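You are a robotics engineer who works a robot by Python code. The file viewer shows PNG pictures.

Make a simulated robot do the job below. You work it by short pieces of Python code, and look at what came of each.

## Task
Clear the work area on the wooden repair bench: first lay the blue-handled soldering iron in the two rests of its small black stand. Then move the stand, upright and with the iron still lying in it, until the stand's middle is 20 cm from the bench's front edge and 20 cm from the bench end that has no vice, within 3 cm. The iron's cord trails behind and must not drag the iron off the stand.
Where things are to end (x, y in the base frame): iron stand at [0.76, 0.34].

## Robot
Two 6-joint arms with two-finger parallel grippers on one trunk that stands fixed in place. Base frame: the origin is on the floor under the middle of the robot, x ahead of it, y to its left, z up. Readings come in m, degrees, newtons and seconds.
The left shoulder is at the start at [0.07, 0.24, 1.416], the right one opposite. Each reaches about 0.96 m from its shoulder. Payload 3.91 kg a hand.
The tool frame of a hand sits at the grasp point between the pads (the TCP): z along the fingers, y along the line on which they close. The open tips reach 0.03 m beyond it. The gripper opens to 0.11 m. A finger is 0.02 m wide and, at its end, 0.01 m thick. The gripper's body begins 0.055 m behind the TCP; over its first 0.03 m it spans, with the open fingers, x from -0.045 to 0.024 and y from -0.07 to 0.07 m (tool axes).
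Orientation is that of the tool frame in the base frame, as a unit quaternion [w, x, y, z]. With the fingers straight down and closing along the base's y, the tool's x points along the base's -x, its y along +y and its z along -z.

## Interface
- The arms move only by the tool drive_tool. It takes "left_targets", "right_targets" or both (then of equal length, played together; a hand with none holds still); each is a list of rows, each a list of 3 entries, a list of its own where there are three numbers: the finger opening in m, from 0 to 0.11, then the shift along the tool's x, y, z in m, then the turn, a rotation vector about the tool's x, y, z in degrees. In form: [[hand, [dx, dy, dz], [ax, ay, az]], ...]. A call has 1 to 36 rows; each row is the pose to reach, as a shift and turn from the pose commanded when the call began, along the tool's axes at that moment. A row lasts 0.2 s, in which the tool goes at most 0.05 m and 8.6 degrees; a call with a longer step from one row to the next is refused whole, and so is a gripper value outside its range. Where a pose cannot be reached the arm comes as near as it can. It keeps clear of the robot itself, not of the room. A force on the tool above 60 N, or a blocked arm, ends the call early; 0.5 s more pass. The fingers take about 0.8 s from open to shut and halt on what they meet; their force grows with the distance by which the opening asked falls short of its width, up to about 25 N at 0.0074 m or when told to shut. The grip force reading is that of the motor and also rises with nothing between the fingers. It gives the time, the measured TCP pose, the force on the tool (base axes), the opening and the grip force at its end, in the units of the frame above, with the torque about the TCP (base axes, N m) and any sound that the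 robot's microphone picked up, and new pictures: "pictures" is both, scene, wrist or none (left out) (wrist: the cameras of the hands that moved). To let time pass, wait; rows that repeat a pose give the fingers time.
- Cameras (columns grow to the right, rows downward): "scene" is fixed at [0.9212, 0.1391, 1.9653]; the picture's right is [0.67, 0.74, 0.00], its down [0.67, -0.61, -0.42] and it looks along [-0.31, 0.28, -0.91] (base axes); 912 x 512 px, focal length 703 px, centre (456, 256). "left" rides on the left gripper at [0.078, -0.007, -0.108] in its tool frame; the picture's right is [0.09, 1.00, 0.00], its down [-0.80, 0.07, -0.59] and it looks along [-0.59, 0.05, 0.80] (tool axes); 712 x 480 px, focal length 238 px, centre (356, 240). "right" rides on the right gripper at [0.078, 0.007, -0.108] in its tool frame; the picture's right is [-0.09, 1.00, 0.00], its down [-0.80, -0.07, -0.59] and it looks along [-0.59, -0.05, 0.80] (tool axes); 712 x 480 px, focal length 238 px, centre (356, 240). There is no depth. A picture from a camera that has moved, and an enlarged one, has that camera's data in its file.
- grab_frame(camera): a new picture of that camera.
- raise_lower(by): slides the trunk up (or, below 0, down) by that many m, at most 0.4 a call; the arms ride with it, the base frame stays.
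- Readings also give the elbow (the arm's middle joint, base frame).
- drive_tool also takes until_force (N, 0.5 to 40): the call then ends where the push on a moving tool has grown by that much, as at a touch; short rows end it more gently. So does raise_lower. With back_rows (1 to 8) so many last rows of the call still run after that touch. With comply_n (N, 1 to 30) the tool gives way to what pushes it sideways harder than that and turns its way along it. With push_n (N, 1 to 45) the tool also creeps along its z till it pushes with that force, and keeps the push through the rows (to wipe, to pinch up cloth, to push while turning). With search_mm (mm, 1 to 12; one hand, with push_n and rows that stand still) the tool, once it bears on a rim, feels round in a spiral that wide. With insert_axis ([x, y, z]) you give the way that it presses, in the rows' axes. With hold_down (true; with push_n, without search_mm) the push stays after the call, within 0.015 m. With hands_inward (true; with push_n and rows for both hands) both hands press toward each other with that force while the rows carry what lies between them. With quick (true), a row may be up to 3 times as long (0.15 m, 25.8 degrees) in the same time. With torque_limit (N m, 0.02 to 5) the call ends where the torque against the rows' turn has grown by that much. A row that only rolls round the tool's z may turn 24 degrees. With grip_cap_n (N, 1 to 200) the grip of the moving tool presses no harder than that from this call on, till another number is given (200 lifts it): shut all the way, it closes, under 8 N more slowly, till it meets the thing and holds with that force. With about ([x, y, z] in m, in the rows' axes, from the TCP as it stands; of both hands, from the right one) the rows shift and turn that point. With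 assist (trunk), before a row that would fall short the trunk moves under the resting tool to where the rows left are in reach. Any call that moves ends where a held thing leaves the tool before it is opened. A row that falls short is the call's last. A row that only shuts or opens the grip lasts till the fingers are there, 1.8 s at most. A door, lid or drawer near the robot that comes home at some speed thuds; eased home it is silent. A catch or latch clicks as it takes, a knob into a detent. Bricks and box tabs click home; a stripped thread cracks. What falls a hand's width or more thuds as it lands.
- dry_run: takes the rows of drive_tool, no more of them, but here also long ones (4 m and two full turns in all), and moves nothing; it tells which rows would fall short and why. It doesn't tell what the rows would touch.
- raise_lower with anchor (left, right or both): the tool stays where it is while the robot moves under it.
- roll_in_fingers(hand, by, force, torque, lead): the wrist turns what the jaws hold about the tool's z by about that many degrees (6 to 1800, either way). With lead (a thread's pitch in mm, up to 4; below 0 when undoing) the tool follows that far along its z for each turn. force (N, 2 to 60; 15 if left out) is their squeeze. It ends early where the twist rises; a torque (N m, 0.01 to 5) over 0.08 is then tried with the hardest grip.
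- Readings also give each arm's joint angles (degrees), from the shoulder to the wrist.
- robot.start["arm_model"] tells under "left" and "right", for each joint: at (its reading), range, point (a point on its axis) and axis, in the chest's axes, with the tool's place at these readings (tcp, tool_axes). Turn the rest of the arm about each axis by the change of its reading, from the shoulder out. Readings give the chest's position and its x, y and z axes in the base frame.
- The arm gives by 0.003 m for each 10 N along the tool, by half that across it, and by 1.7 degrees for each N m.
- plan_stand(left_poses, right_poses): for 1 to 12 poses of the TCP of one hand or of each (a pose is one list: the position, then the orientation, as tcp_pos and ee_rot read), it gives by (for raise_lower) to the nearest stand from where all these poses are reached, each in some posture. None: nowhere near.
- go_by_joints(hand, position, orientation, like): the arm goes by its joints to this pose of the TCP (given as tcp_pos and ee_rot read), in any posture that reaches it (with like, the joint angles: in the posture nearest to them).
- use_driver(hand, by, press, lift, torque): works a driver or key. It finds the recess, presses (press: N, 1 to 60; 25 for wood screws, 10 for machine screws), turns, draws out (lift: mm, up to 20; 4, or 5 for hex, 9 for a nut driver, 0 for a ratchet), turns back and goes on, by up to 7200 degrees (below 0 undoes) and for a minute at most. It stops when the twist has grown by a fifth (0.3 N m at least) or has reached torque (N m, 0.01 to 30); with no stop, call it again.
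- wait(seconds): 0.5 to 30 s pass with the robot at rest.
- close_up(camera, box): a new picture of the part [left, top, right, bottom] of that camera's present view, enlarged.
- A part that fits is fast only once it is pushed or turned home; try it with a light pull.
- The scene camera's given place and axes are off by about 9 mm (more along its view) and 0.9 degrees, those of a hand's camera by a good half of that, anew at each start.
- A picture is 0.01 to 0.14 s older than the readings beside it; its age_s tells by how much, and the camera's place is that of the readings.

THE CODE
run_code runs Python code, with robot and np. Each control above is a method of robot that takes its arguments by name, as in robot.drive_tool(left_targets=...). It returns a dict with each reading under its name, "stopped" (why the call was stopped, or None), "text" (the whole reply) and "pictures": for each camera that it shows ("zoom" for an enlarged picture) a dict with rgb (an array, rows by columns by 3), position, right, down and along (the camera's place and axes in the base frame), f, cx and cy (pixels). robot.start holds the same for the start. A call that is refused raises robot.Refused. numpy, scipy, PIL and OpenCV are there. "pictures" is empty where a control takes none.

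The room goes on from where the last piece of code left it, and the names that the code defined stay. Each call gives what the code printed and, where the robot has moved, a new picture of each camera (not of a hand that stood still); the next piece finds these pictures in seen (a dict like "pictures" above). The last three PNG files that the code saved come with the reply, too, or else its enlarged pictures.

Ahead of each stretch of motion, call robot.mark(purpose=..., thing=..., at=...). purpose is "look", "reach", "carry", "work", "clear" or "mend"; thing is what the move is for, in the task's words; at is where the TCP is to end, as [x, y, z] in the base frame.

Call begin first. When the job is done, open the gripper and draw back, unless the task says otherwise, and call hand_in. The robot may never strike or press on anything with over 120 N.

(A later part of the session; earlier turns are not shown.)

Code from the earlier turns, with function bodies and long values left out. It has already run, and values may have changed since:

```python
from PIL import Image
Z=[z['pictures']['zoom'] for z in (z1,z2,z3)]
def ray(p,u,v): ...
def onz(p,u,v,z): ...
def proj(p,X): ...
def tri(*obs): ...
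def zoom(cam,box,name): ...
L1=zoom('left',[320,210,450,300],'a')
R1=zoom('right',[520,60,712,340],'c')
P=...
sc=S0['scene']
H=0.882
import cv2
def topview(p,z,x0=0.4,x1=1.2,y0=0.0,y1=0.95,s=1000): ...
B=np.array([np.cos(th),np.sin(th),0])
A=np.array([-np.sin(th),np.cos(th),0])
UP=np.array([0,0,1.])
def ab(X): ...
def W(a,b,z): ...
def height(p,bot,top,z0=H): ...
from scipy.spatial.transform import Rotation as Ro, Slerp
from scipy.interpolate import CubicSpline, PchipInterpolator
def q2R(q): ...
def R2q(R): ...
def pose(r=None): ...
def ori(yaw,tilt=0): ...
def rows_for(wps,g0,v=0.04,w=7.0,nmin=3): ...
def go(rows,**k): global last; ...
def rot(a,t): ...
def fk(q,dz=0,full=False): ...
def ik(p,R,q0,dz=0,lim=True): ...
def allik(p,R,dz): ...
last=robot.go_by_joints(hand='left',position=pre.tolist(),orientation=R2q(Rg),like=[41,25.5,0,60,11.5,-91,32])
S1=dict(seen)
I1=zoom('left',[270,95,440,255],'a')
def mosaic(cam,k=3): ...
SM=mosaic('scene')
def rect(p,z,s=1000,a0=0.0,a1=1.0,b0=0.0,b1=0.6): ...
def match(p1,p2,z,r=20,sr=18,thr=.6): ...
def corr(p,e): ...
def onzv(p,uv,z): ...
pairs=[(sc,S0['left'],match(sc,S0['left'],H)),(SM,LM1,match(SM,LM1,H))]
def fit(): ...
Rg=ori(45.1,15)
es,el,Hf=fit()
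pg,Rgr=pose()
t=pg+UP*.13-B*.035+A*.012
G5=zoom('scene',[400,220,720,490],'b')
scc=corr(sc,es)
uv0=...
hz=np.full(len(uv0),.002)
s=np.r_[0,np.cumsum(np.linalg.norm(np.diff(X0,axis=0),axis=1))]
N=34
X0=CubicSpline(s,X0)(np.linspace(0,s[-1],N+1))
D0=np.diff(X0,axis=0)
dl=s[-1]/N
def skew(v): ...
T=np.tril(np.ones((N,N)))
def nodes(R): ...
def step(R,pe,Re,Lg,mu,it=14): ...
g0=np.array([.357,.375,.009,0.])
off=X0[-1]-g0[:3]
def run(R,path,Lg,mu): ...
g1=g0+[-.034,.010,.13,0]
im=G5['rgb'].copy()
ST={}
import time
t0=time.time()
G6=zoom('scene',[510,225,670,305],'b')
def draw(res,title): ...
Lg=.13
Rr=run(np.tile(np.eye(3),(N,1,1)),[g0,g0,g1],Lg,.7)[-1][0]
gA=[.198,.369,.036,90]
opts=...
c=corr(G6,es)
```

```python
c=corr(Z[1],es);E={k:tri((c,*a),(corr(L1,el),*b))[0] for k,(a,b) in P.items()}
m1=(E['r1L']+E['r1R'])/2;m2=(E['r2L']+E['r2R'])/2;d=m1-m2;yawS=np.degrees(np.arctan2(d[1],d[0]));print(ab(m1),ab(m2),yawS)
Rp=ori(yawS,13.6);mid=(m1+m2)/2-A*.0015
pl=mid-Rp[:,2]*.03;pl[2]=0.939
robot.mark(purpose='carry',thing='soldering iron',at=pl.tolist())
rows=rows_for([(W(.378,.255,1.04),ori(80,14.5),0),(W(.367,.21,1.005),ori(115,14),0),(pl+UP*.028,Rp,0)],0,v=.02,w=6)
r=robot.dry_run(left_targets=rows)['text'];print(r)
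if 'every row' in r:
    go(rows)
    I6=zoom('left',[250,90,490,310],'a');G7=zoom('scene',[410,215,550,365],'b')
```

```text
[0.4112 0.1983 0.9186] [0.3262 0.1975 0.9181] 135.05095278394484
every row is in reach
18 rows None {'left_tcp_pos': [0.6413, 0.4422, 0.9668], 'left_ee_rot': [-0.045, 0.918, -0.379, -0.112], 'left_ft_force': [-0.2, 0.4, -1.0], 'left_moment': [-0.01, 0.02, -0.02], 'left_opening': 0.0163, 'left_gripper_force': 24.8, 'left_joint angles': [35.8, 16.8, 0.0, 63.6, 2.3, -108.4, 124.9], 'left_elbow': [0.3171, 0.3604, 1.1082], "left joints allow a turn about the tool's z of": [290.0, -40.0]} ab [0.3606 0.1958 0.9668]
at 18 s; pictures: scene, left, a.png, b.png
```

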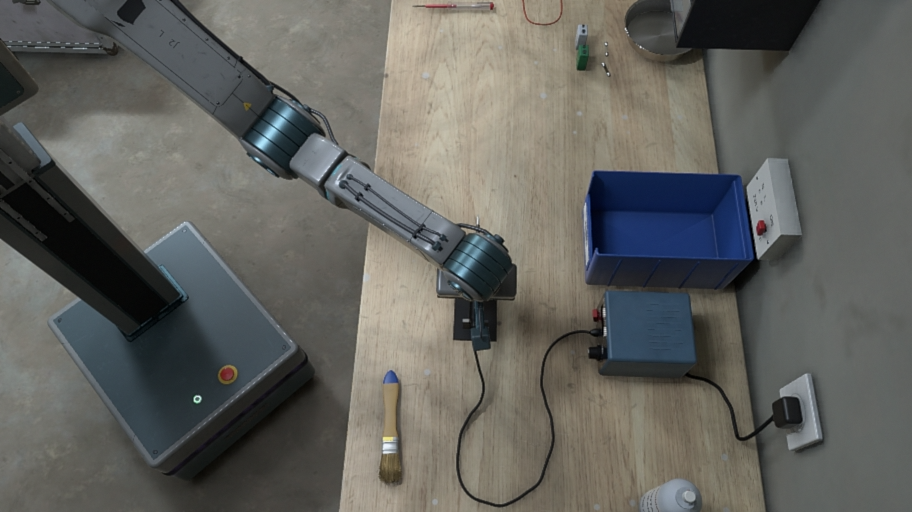

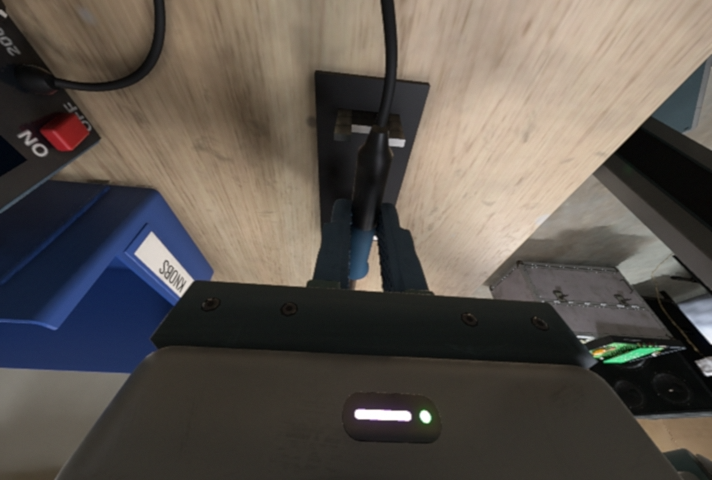

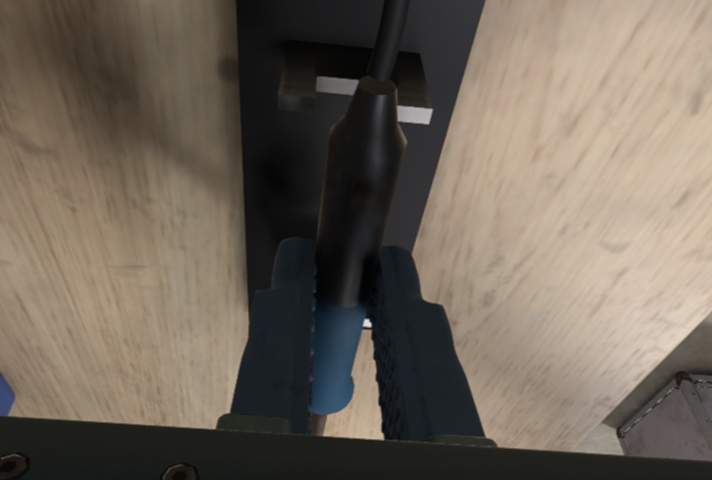

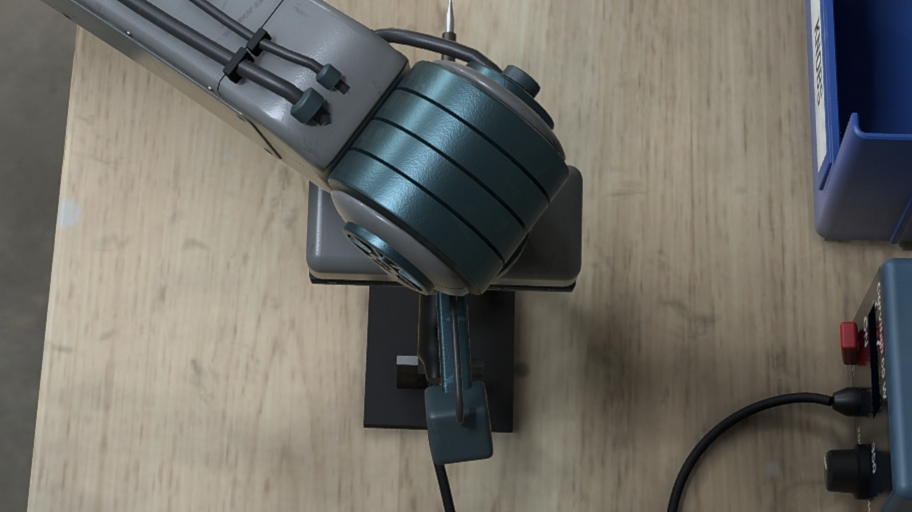

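```python
LM3=mosaic('left');pairs.append((SM,LM3,match(SM,LM3,H)));print(len(pairs[-1][2]));es,el,Hf=fit()
c=corr(Z[1],es);E={k:tri((c,*a),(corr(L1,el),*b))[0] for k,(a,b) in P.items()}
for k in E: print(k,ab(E[k]))
c=corr(I6,el);zi=Hf+.0102+(.9668-.9135)
print('iron',*[ab(onz(c,*uv,zi)) for uv in [(378,86),(331,135),(407,141),(317,275),(379,265),(353,385),(316,430)]],sep='\n')
print('tip scene',ab(onz(corr(G7,es),449,33,zi)))
print('ears',*[ab(onz(c,*uv,Hf+.04)) for uv in [(277,109),(315,112),(431,124),(433,109)]],sep='\n')
print('ear tri',*[ab(tri((c,*u),(corr(Z[1],es),*v))[0]) for u,v in [((431,124),(372,362)),((433,109),(372,374)),((316,76),(466,391)),((316,91),(466,378))]],sep='\n')
c=corr(seen['left'],el);print('plate',*[ab(onz(c,*uv,Hf+.006)) for uv in [(315,72),(430,85)]])
I7=zoom('left',[305,60,445,160],'a');I8=zoom('left',[320,200,420,295],'b')
r=robot.grab_frame(camera='left');print(r['text'],I8['position'],pose()[0]+pose()[1]@[.078,-.007,-.108])
```

```text
35
scene [ 9.5376  1.3378  7.1201  0.149  -0.1287  0.5679] 
left [-5.1244 -3.3331  2.751   0.0404 -0.0827 -0.2496] 
H 0.8782706185745394 tips [-0.3802  0.5082 -0.1753] 
sd [1.2798 1.2003 1.5978 0.0568 0.0611 0.076  0.2836 0.4814 0.6906 0.0457
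 0.0746 0.0704 0.8105] 
per view [[-0.1056  0.145  -0.1479  0.0295  0.033   0.0144]
 [-0.0269 -0.3127 -0.0042 -0.0255 -0.0023  0.0191]
 [ 0.0022  0.2442 -0.1419 -0.036  -0.0388 -0.0155]
 [-0.1686 -0.1101  0.2688  0.0323 -0.0127 -0.0169]] med res 0.10089002344765285
FL [0.4568 0.163  0.8827]
FR [0.4557 0.233  0.8831]
NL [0.3067 0.1624 0.8829]
r1L [0.4113 0.1829 0.919 ]
r1R [0.4112 0.2133 0.9184]
r2L [0.3264 0.1819 0.9185]
r2R [0.326  0.2126 0.9179]
n1 [0.4116 0.1986 0.9066]
n2 [0.3263 0.198  0.907 ]
cordend [0.3755 0.2983 0.8876]
iron
[0.3087 0.1945 0.9418]
[0.3205 0.2033 0.9418]
[0.3204 0.1861 0.9418]
[0.3643 0.2035 0.9418]
[0.3587 0.1864 0.9418]
[0.42   0.1863 0.9418]
[0.456  0.1978 0.9418]
tip scene [0.4837 0.1979 0.9418]
ears
[0.328  0.2172 0.9183]
[0.3279 0.2072 0.9183]
[0.3284 0.1762 0.9183]
[0.3243 0.1767 0.9183]
ear tri
[0.3269 0.1771 0.9215]
[0.3233 0.1773 0.9206]
[0.3219 0.2077 0.911 ]
[0.3275 0.2075 0.9078]
plate [0.3055 0.2312 0.8843] [0.3062 0.1622 0.8843]
taken [0.7185 0.3749 1.053 ] [0.7184 0.3756 1.053 ]
at 18 s; pictures: a.png, b.png
```

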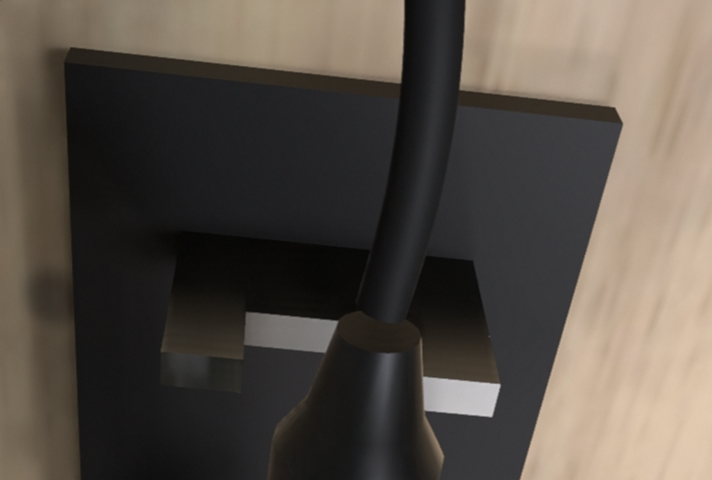

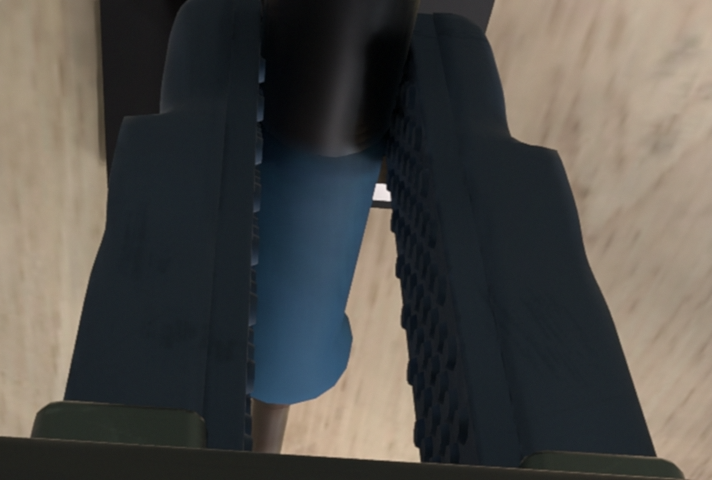

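```python
p,R=pose();R2=rot(UP,np.radians(.6))@R
go(rows_for([(p+B*.0017-UP*.008,R2,0),(p+B*.0017-UP*.029,R2,0)],0,v=.003),until_force=2.5)
print(last['text'])
I7=zoom('left',[290,90,470,300],'a')
```

```text
12 rows stopped in row 11 (left hand): the force on the tool changed by as much as was asked; the commanded pose now lies on the row's line, as far along as the tool got {'left_tcp_pos': [0.6437, 0.4437, 0.9415], 'left_ee_rot': [-0.045, 0.919, -0.375, -0.112], 'left_ft_force': [0.1, -0.4, 0.6], 'left_moment': [0.06, 0.01, 0.0], 'left_opening': 0.0163, 'left_gripper_force': 25.1, 'left_joint angles': [35.9, 16.4, 0.0, 59.6, 2.0, -104.6, 125.4], 'left_elbow': [0.3182, 0.3561, 1.1083], "left joints allow a turn about the tool's z of": [290.0, -40.0]} ab [0.36   0.1985 0.9415]
time_s: 20.4
left_tcp_pos: [0.6437, 0.4437, 0.9415]
left_ee_rot: [-0.045, 0.919, -0.375, -0.112]
left_ft_force: [0.1, -0.4, 0.6]
left_moment: [0.06, 0.01, 0.0]
left_opening: 0.0163
left_gripper_force: 25.1
left_joint angles: [35.9, 16.4, 0.0, 59.6, 2.0, -104.6, 125.4]
left_elbow: [0.3182, 0.3561, 1.1083]
right_tcp_pos: [0.726, -0.2388, 1.103]
right_ee_rot: [-0.001, 0.001, 1.0, 0.0]
right_ft_force: [0.2, 0.0, -0.4]
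right_moment: [0.01, -0.01, 0.02]
right_opening: 0.1099
right_gripper_force: 0.0
right_joint angles: [47.9, 0.0, 0.0, 68.0, -0.1, -115.7, 0.0]
right_elbow: [0.3886, -0.2385, 1.1572]
left joints allow a turn about the tool's z of: [290.0, -40.0]
trunk travel left (down, up): [-0.911, 0.029]
chest position: [0.0058, 0.0019, 1.4162]
chest axes: [[1.0, 0.0, -0.0041], [0.0, 1.0, -0.0007], [0.0041, 0.0007, 1.0]]
stopped in row 11 (left hand): the force on the tool changed by as much as was asked; the commanded pose now lies on the row's line, as far along as the tool got
at 20 s; pictures: scene, left, a.png
```

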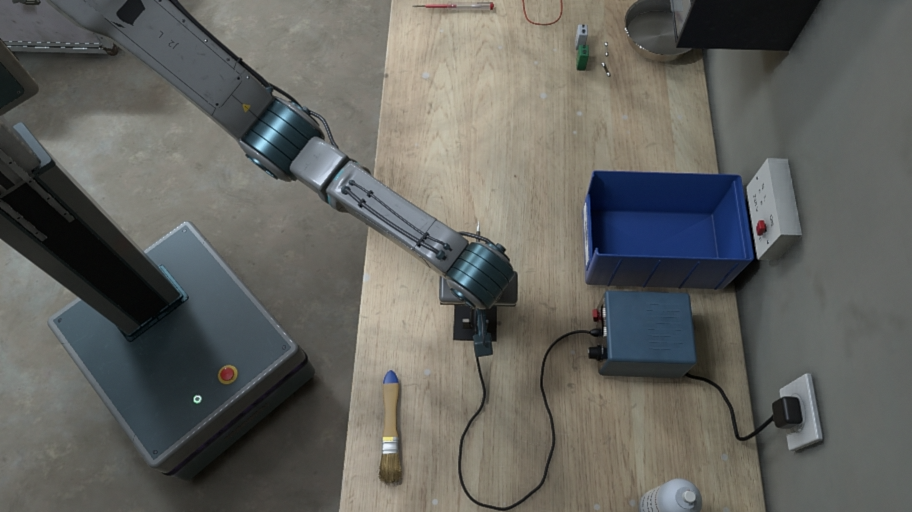

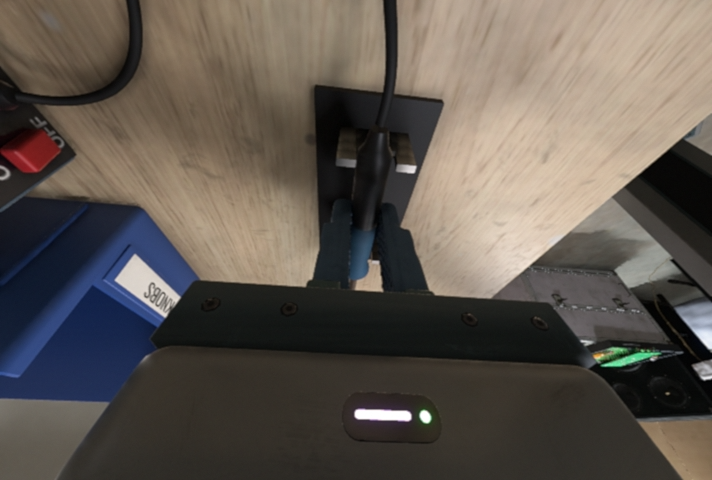

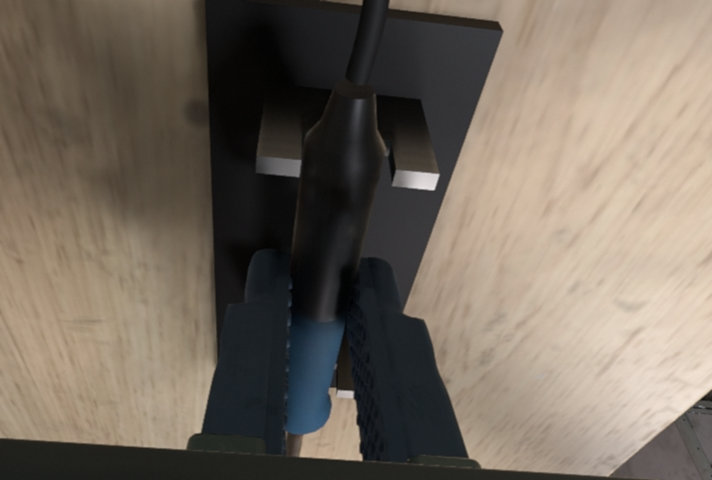

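```python
robot.mark(purpose='clear',thing='soldering iron',at=pose()[0].tolist())
go([[g,[0,0,0],[0,0,0]] for g in (0.022,0.04)])
I8=zoom('left',[290,90,470,300],'a')
```

```text
2 rows None {'left_tcp_pos': [0.6428, 0.4442, 0.9412], 'left_ee_rot': [-0.046, 0.92, -0.375, -0.108], 'left_ft_force': [0.3, -0.1, 0.0], 'left_mean force': [-0.17, 0.03, -0.04], 'left_moment': [0.02, 0.0, 0.0], 'left_opening': 0.0401, 'left_gripper_force': 0.0, 'left_joint angles': [35.5, 16.4, 0.0, 60.3, 2.3, -104.3, 125.5], 'left_elbow': [0.3156, 0.3575, 1.1078], "left joints allow a turn about the tool's z of": [290.0, -40.0]} ab [0.361  0.1982 0.9412]
at 22 s; pictures: scene, left, a.png
```

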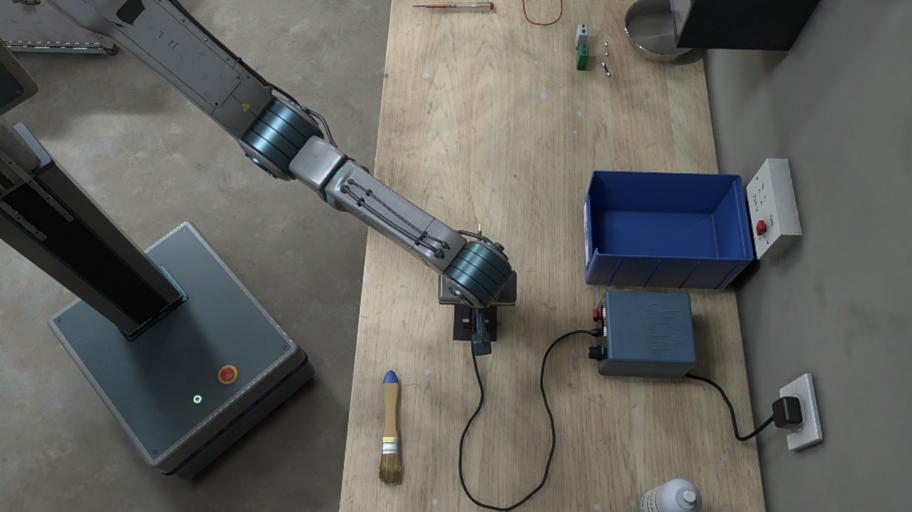

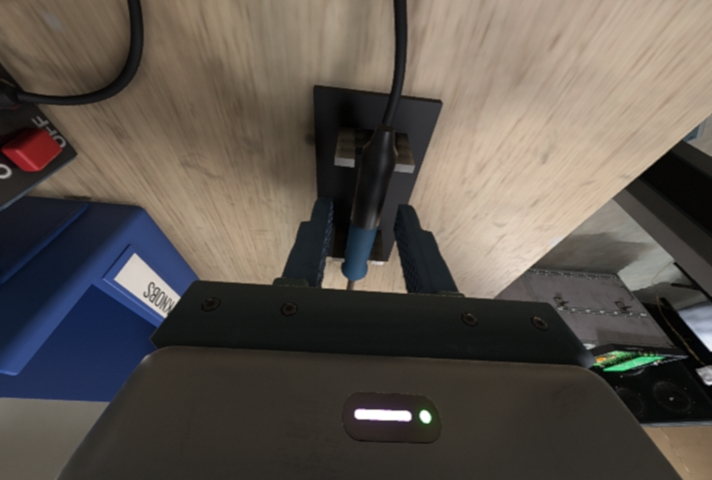

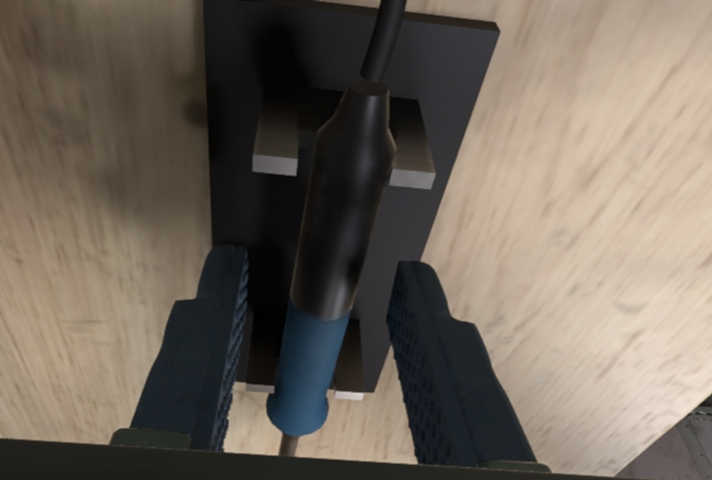

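```python
Rs=ori(135.1,0);sg=W(.378,.1975,Hf+.031)
robot.mark(purpose='reach',thing='iron stand',at=sg.tolist())
rows=rows_for([(W(.372,.1977,.936),ori(135.3,5),.088),(sg+UP*.007,Rs,.088)],.075,v=.008,w=2.5)
r=robot.dry_run(left_targets=rows)['text'];print(r)
if 'every row' in r:
    go(rows)
    LM4=mosaic('left');m=match(SM,LM4,H);print(len(m))
    if len(m): pairs.append((SM,LM4,m));es,el,Hf=fit()
    I9=zoom('left',[240,110,500,300],'a')
```

```text
every row is in reach
8 rows None {'left_tcp_pos': [0.6306, 0.4548, 0.9168], 'left_ee_rot': [0.001, 0.925, -0.38, -0.002], 'left_ft_force': [-0.6, -0.1, 0.6], 'left_moment': [-0.01, 0.0, 0.0], 'left_opening': 0.0881, 'left_gripper_force': 0.0, 'left_joint angles': [29.0, 21.7, 0.0, 65.3, 18.9, -95.8, 126.4], 'left_elbow': [0.2722, 0.3914, 1.0921], "left joints allow a turn about the tool's z of": [290.0, -40.0]} ab [0.3771 0.1973 0.9168]
14
scene [ 9.2857  1.6232  6.1412  0.1515 -0.125   0.5712] 
left [-5.3162 -3.1622  2.4132  0.0404 -0.0762 -0.2357] 
H 0.8783439981419933 tips [-0.3768  0.5713 -0.3611] 
sd [1.2349 1.1593 1.5865 0.0546 0.0605 0.0774 0.2824 0.4967 0.6732 0.0455
 0.0742 0.0704 0.825 ] 
per view [[-0.2804  0.0892 -0.1583  0.0308  0.0236  0.0035]
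 [-0.148  -0.4045  0.0424 -0.0241 -0.0151  0.0082]
 [-0.0511  0.1901 -0.1633 -0.0286 -0.0437 -0.011 ]
 [ 0.039  -0.3076  0.1618  0.0539  0.0044 -0.0216]
 [-0.502   0.6778  0.0954 -0.0342 -0.0281  0.0197]] med res 0.10318754438282118
at 24 s; pictures: scene, left, a.png
```

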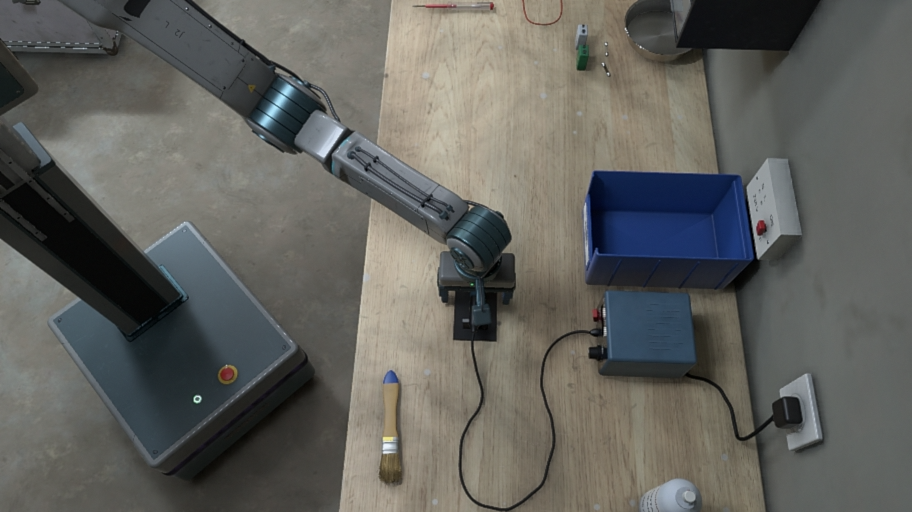

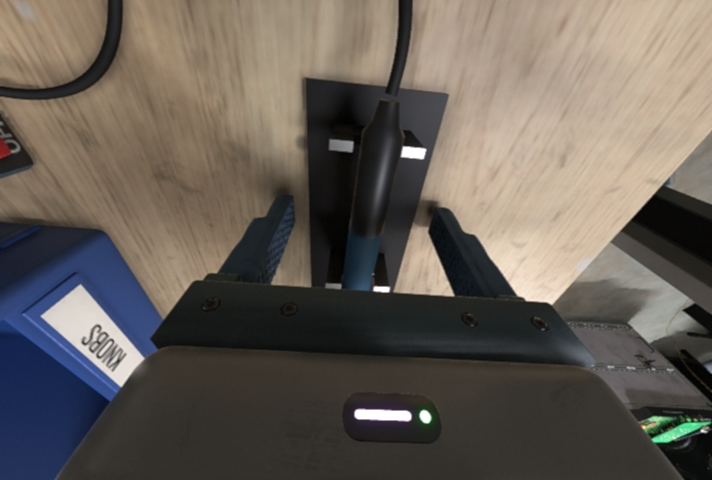

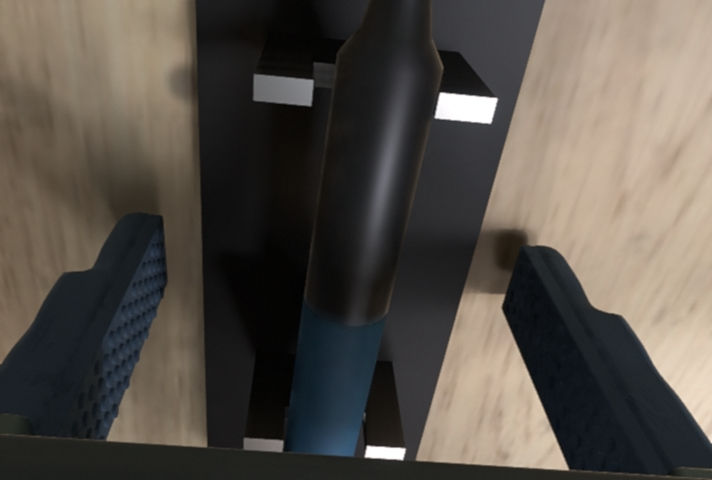

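```python
p,R=pose()
go(rows_for([(p-UP*.0077,R,.088)],.088,v=.003),until_force=3)
if last['stopped'] is None:
    go([[g,[0,0,0],[0,0,0]] for g in (0.078,0.072,0.066,0.0)])
    I9=zoom('left',[240,70,500,300],'a')
```

```text
5 rows None {'left_tcp_pos': [0.6302, 0.4549, 0.9101], 'left_ee_rot': [0.0, 0.924, -0.381, -0.001], 'left_ft_force': [-0.2, -1.3, 0.9], 'left_moment': [0.03, -0.06, -0.07], 'left_opening': 0.0882, 'left_gripper_force': 0.0, 'left_joint angles': [28.8, 21.5, 0.0, 64.5, 18.8, -94.7, 126.1], 'left_elbow': [0.2713, 0.3919, 1.0918], "left joints allow a turn about the tool's z of": [290.0, -40.0]} ab [0.3775 0.1971 0.9101]
4 rows None {'left_tcp_pos': [0.6294, 0.4553, 0.9096], 'left_ee_rot': [0.0, 0.924, -0.381, 0.0], 'left_ft_force': [-2.1, 0.8, 1.3], 'left_mean force': [-0.34, -0.13, 1.78], 'left_moment': [0.18, 0.01, 0.04], 'left_opening': 0.0701, 'left_gripper_force': 24.8, 'left_joint angles': [28.8, 21.6, 0.0, 64.4, 18.8, -94.6, 126.0], 'left_elbow': [0.2713, 0.3919, 1.0918], "left joints allow a turn about the tool's z of": [290.0, -40.0]} ab [0.3783 0.1968 0.9096]
at 28 s; pictures: scene, left, a.png
```

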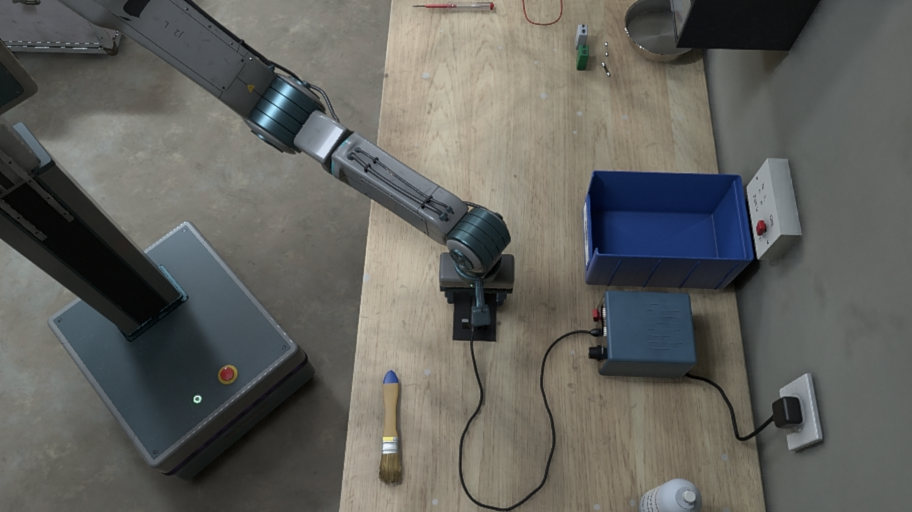

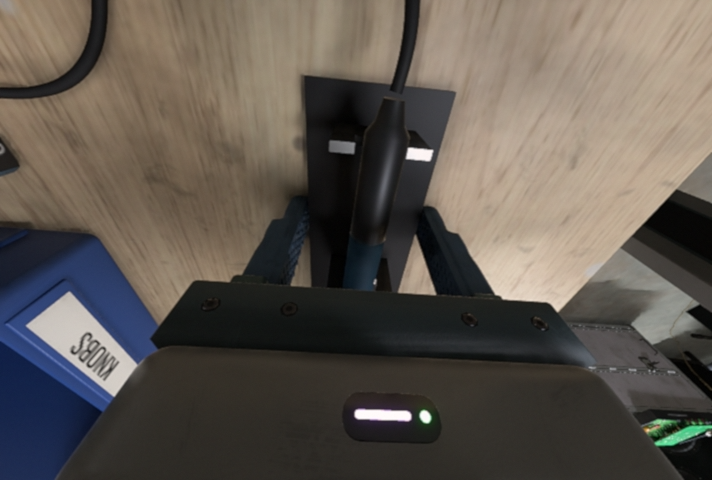

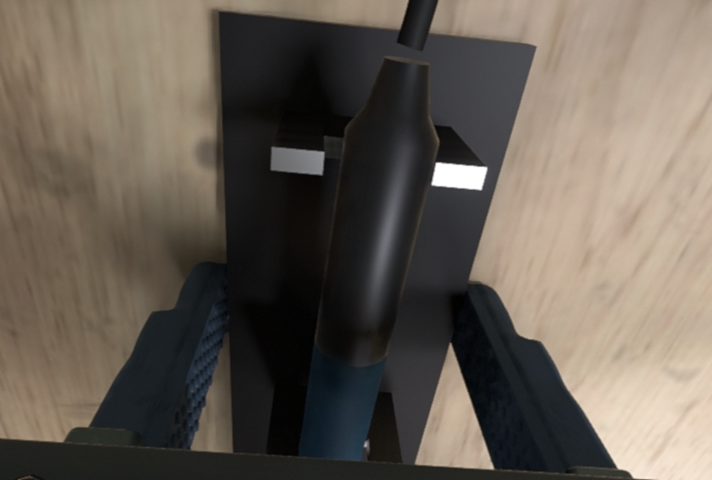

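```python
scc=corr(sc,es);print('goal',ab([.76,.34,0]),'front edge',ab(onz(scc,339,511,Hf)),ab(onz(scc,391,0,Hf)),'end (right cam)',ab(onz(R1,470,152,Hf)),ab(onz(R1,665,452,Hf)))
c=corr(S1['left'],el);print('can',ab(onz(c,103,196,Hf)),ab(onz(c,144,218,Hf)),'end (left cam)',ab(onz(c,0,130,Hf)),ab(onz(c,75,198,Hf)))
im=seen['scene']['rgb'].copy();im=cv2.copyMakeBorder(im,0,150,0,0,0);ims=[]
for Lg,mu,col in [(.13,.3,(255,0,0)),(.13,.15,(0,255,0)),(.17,.5,(0,0,255))]:
    res=run(np.tile(np.eye(3),(N,1,1)),[g0,g0,g1,[.198,.369,.064,90],[.198,.369,.036,87],[.202,.28,.039,87],[.206,.192,.039,87]],Lg,mu)
    cv2.polylines(im,[np.array([proj(scc,W(x[1],x[0],x[2]+Hf)) for x in nodes(res[3][0])]).astype('i4')],False,col,1);ims.append(draw(res[3:],f'{Lg} {mu}'))
Image.fromarray(im).save('a.png');Image.fromarray(np.hstack(ims)).save('b.png')
p,R=pose();goal=np.array([.76,.34,p[2]])-A*.003
print(robot.dry_run(left_targets=rows_for([(goal,R,0)],0,v=.01))['text'])
```

```text
goal [0.2043 0.2058 0.    ] front edge [0.0426 0.0049 0.8783] [1.0306 0.012  0.8783] end (right cam) [-0.0016  0.0013  0.8783] [-0.0051  0.6219  0.8783]
can [0.043  0.4488 0.8783] [0.0732 0.4882 0.8783] end (left cam) [0.0005 0.3624 0.8783] [0.001  0.4571 0.8783]
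0.13 0.3 [ 0.198  0.369  0.036 87.   ] force(m of cord) [-0.1249  0.0849 -0.1541] maxh 0.036
0.13 0.3 [ 0.202  0.28   0.039 87.   ] force(m of cord) [-0.1503  0.0708 -0.1538] maxh 0.039
0.13 0.3 [ 0.206  0.192  0.039 87.   ] force(m of cord) [-0.1432  0.0525 -0.1534] maxh 0.039
0.13 0.15 [ 0.198  0.369  0.036 87.   ] force(m of cord) [-0.0858  0.0302 -0.1639] maxh 0.036
0.13 0.15 [ 0.202  0.28   0.039 87.   ] force(m of cord) [-0.1025  0.0377 -0.1631] maxh 0.039
0.13 0.15 [ 0.206  0.192  0.039 87.   ] force(m of cord) [-0.0953  0.0414 -0.1613] maxh 0.039
0.17 0.5 [ 0.198  0.369  0.036 87.   ] force(m of cord) [-0.237   0.1198 -0.1809] maxh 0.036
0.17 0.5 [ 0.202  0.28   0.039 87.   ] force(m of cord) [-0.2829  0.1141 -0.1744] maxh 0.039
0.17 0.5 [ 0.206  0.192  0.039 87.   ] force(m of cord) [-0.2676  0.0983 -0.1726] maxh 0.039
every row is in reach
at 28 s; pictures: scene, a.png, b.png
```

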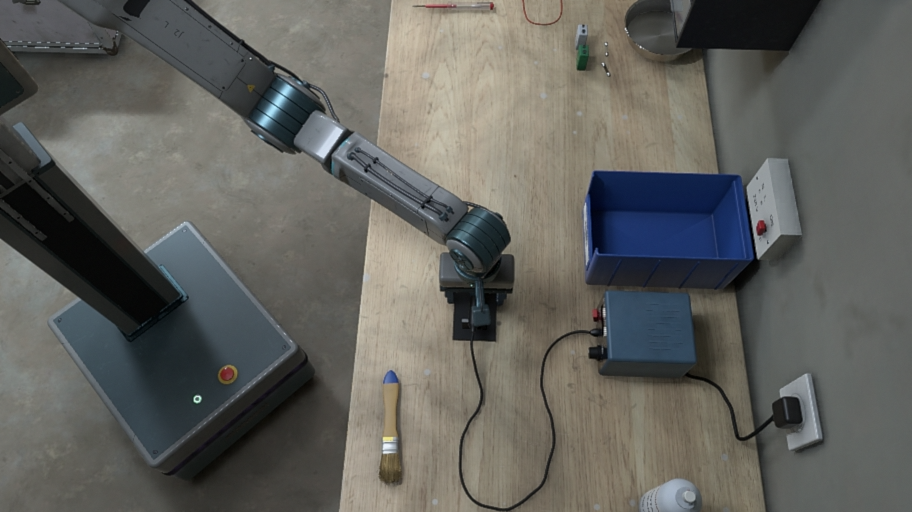

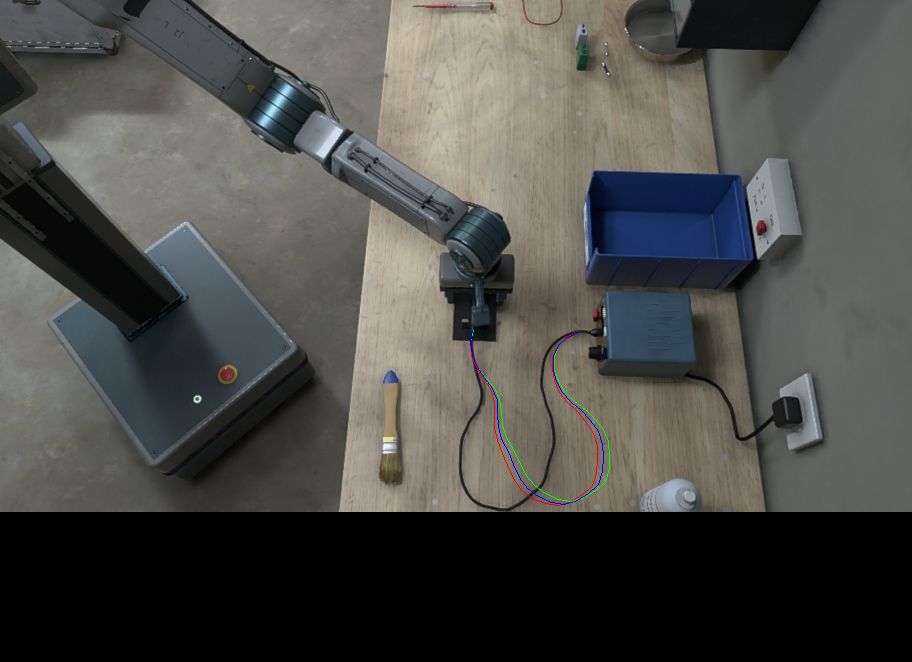

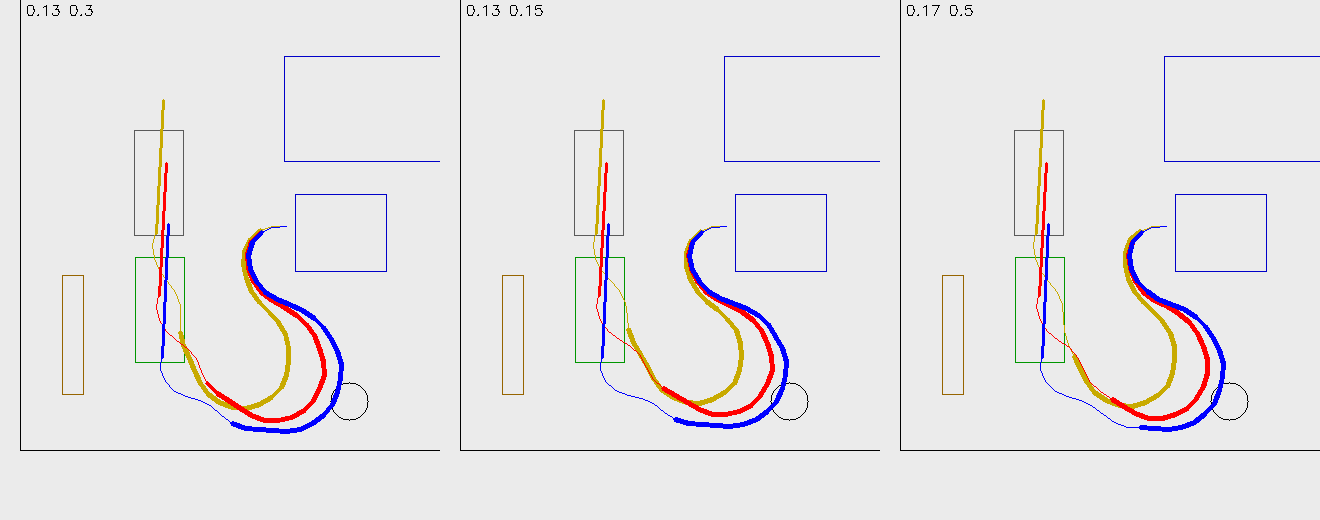

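```python
ps,Rs0=pose();dv=goal-ps
robot.mark(purpose='carry',thing='iron stand',at=goal.tolist())
go(rows_for([(ps+UP*.004+dv*.02,Rs0,0),(ps+UP*.004+dv*.5,Rs0,0)],0,v=.008))
I10=zoom('left',[240,70,500,300],'a')
```

```text
14 rows None {'left_tcp_pos': [0.6963, 0.3974, 0.9122], 'left_ee_rot': [0.001, 0.924, -0.381, -0.001], 'left_ft_force': [0.2, -0.8, -3.7], 'left_moment': [0.03, -0.01, -0.03], 'left_opening': 0.0701, 'left_gripper_force': 24.6, 'left_joint angles': [39.1, 13.8, 0.0, 50.9, 10.7, -90.6, 126.5], 'left_elbow': [0.338, 0.338, 1.1214], "left joints allow a turn about the tool's z of": [290.0, -40.0]} ab [0.29   0.2022 0.9122]
at 31 s; pictures: scene, left, a.png
```

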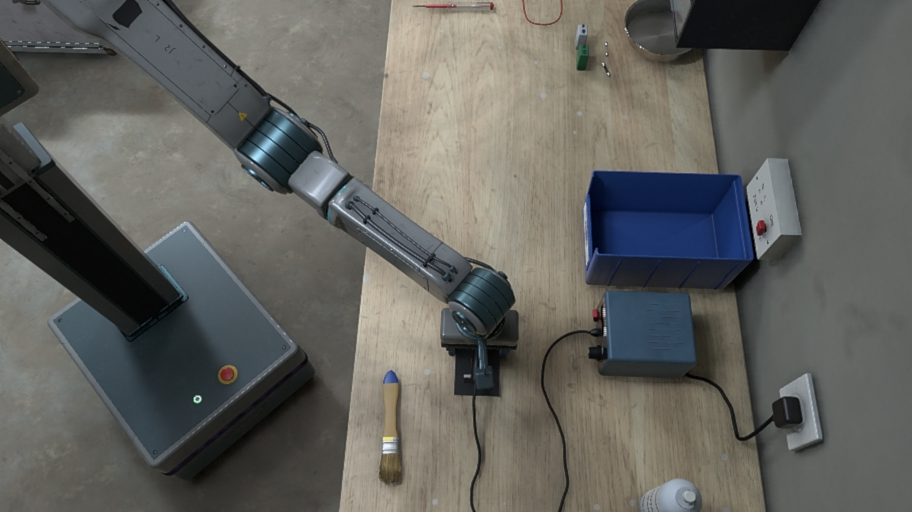

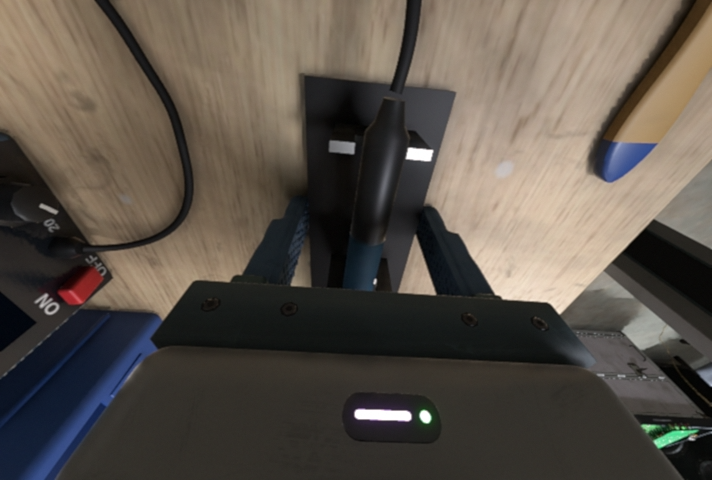

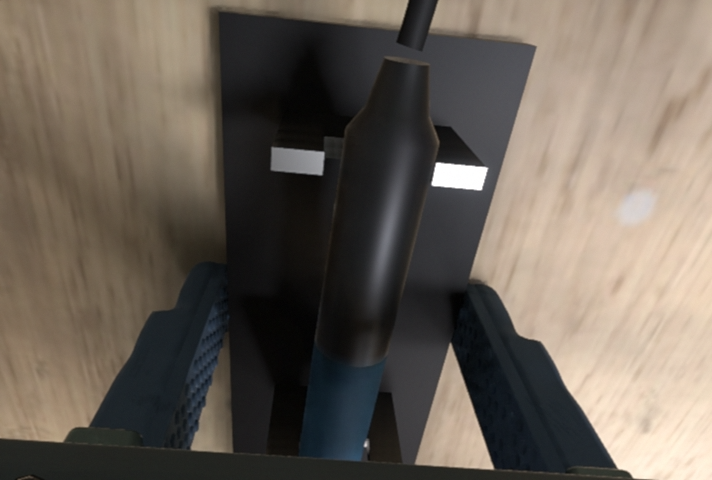

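```python
p,R=pose();t=goal.copy();t[2]=0.9135
go(rows_for([(t,R,0)],0,v=.008))
if last['stopped'] is None:
    p,R=pose();go(rows_for([(p-UP*(p[2]-0.908),R,0)],0,v=.002),until_force=3.5)
I10=zoom('left',[240,70,500,300],'a')
Image.fromarray(robot.grab_frame(camera='right')['pictures']['right']['rgb']).save('b.png')
```

```text
14 rows None {'left_tcp_pos': [0.7628, 0.339, 0.9139], 'left_ee_rot': [0.001, 0.924, -0.381, -0.001], 'left_ft_force': [0.4, -0.5, -4.3], 'left_moment': [0.02, -0.01, 0.0], 'left_opening': 0.0701, 'left_gripper_force': 24.5, 'left_joint angles': [53.9, 7.5, 0.0, 25.5, 4.4, -79.5, 128.3], 'left_elbow': [0.411, 0.2919, 1.196], "left joints allow a turn about the tool's z of": [300.0, -40.0]} ab [0.2016 0.207  0.9139]
5 rows None {'left_tcp_pos': [0.7631, 0.338, 0.91], 'left_ee_rot': [0.0, 0.924, -0.381, -0.001], 'left_ft_force': [1.4, 1.2, 0.1], 'left_moment': [-0.09, 0.09, 0.02], 'left_opening': 0.0701, 'left_gripper_force': 24.7, 'left_joint angles': [54.4, 7.4, 0.0, 23.8, 4.3, -78.2, 128.2], 'left_elbow': [0.4119, 0.2936, 1.1954], "left joints allow a turn about the tool's z of": [300.0, -40.0]} ab [0.2007 0.2065 0.91  ]
at 36 s; pictures: scene, left, a.png, b.png
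```

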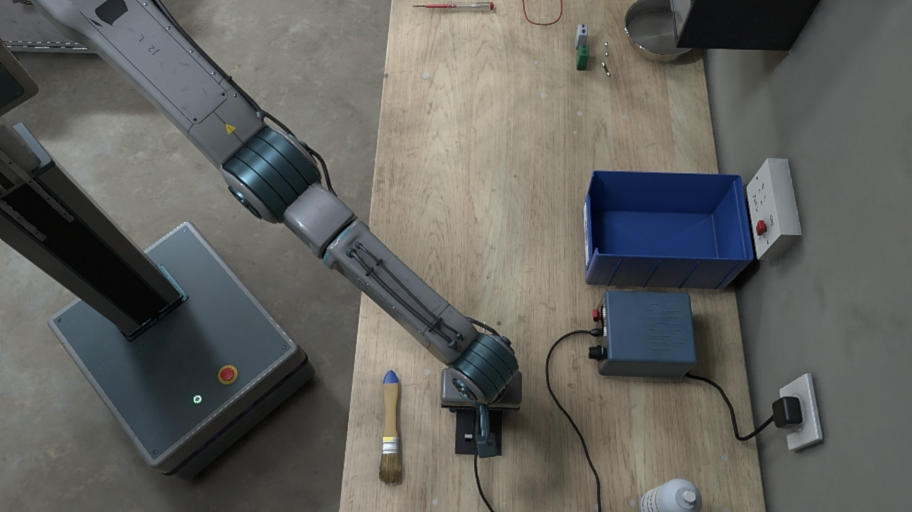

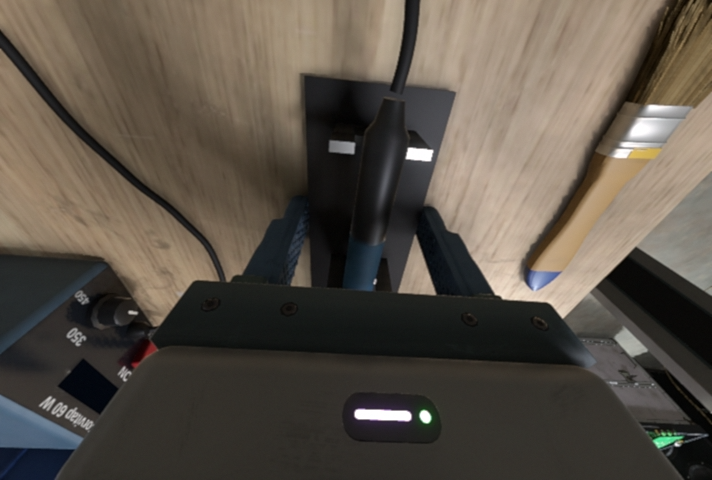

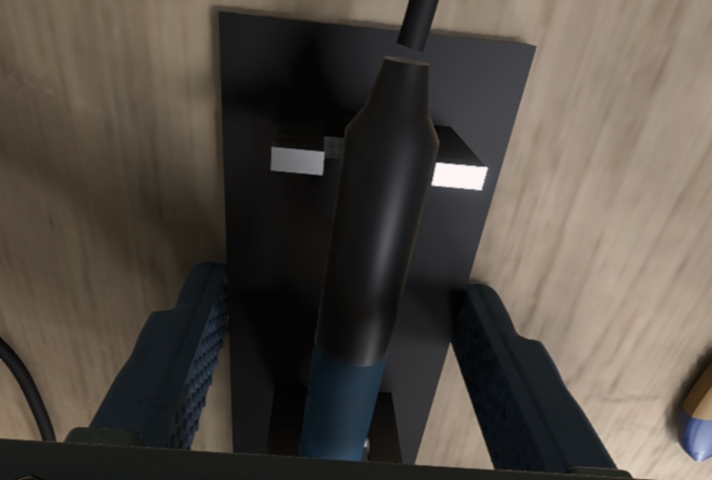

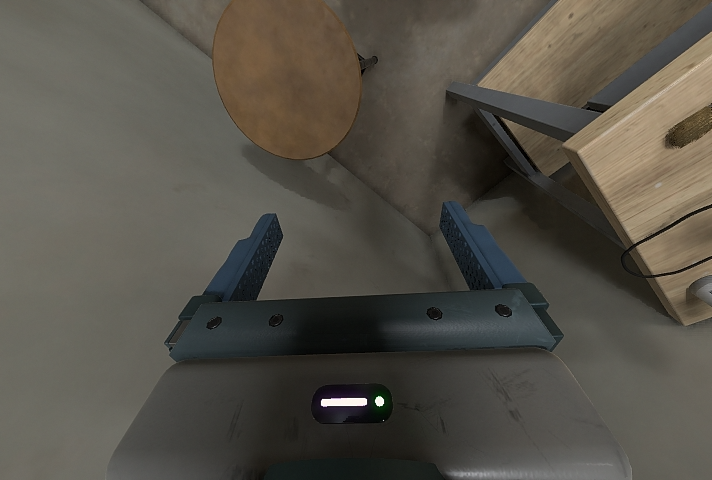

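```python
p,R=pose();t=p+UP*.13-B*.11
rows=[[.079,[0,0,0],[0,0,0]],[.095,[0,0,0],[0,0,0]]]+rows_for([(p+UP*.07,R,.11),(t,R,.11)],.095,v=.025)
r=robot.dry_run(left_targets=rows)['text'];print(r)
if 'every row' in r:
    robot.mark(purpose='clear',thing='iron stand',at=t.tolist())
    go(rows)
    G8=zoom('scene',[410,310,570,470],'a');I11=zoom('left',[170,20,370,230],'b')
```

```text
every row is in reach
12 rows None {'left_tcp_pos': [0.6861, 0.2583, 1.0369], 'left_ee_rot': [0.0, 0.924, -0.382, -0.002], 'left_ft_force': [-0.5, -0.1, 1.1], 'left_moment': [0.01, 0.03, 0.04], 'left_opening': 0.1074, 'left_gripper_force': 0.1, 'left_joint angles': [38.9, 2.0, 0.0, 73.9, 1.7, -112.8, 134.5], 'left_elbow': [0.341, 0.2548, 1.1105], "left joints allow a turn about the tool's z of": [300.0, -30.0]} ab [0.2    0.0957 1.0369]
at 41 s; pictures: scene, left, a.png, b.png
```

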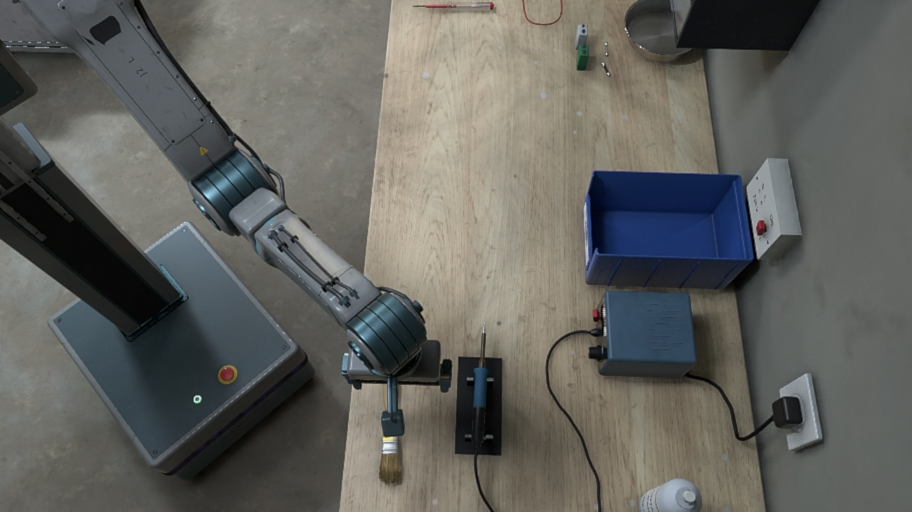

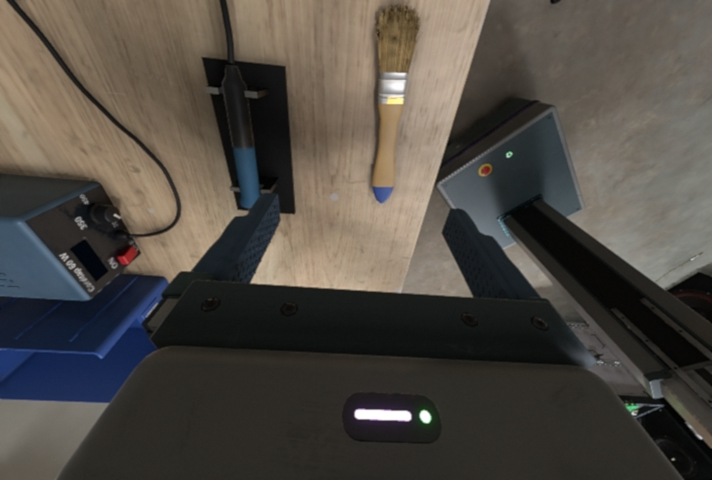

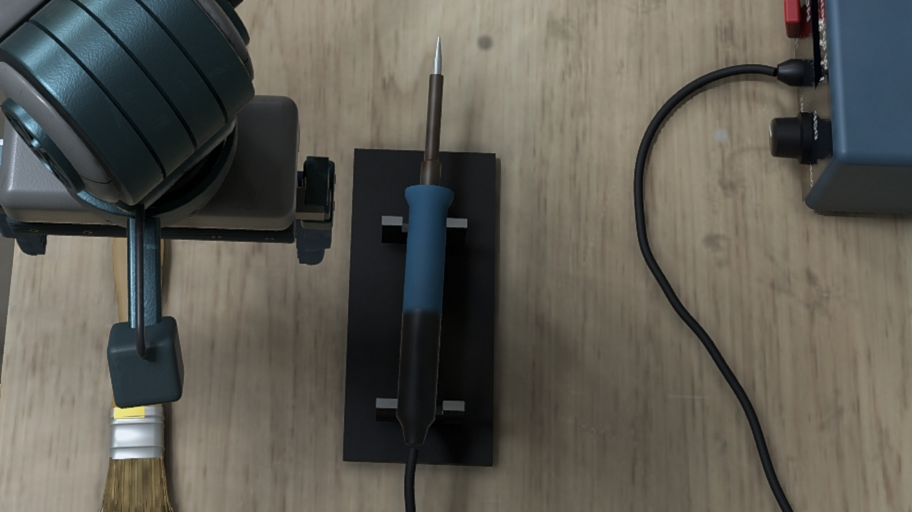

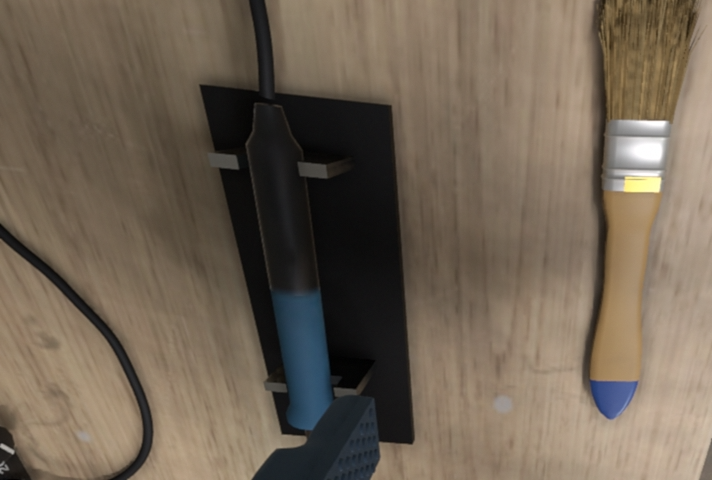

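```python
c=corr(G8,es);m=np.mean([onz(c,*uv,Hf+.006) for uv in [(355,149),(496,153),(343,459),(492,464)]],0)
e=ab(onz(corr(seen['left'],el),446,155,Hf));print('middle',m,'from end',ab(m)[0],'from front',ab(m)[1]-e[1])
```

```text
middle [0.7611 0.3388 0.8843] from end 0.202720211657745 from front 0.20250620979006043
at 41 s; pictures: none, as the robot has not moved
```

Request:
hand_in()

```text
Handed in.
```

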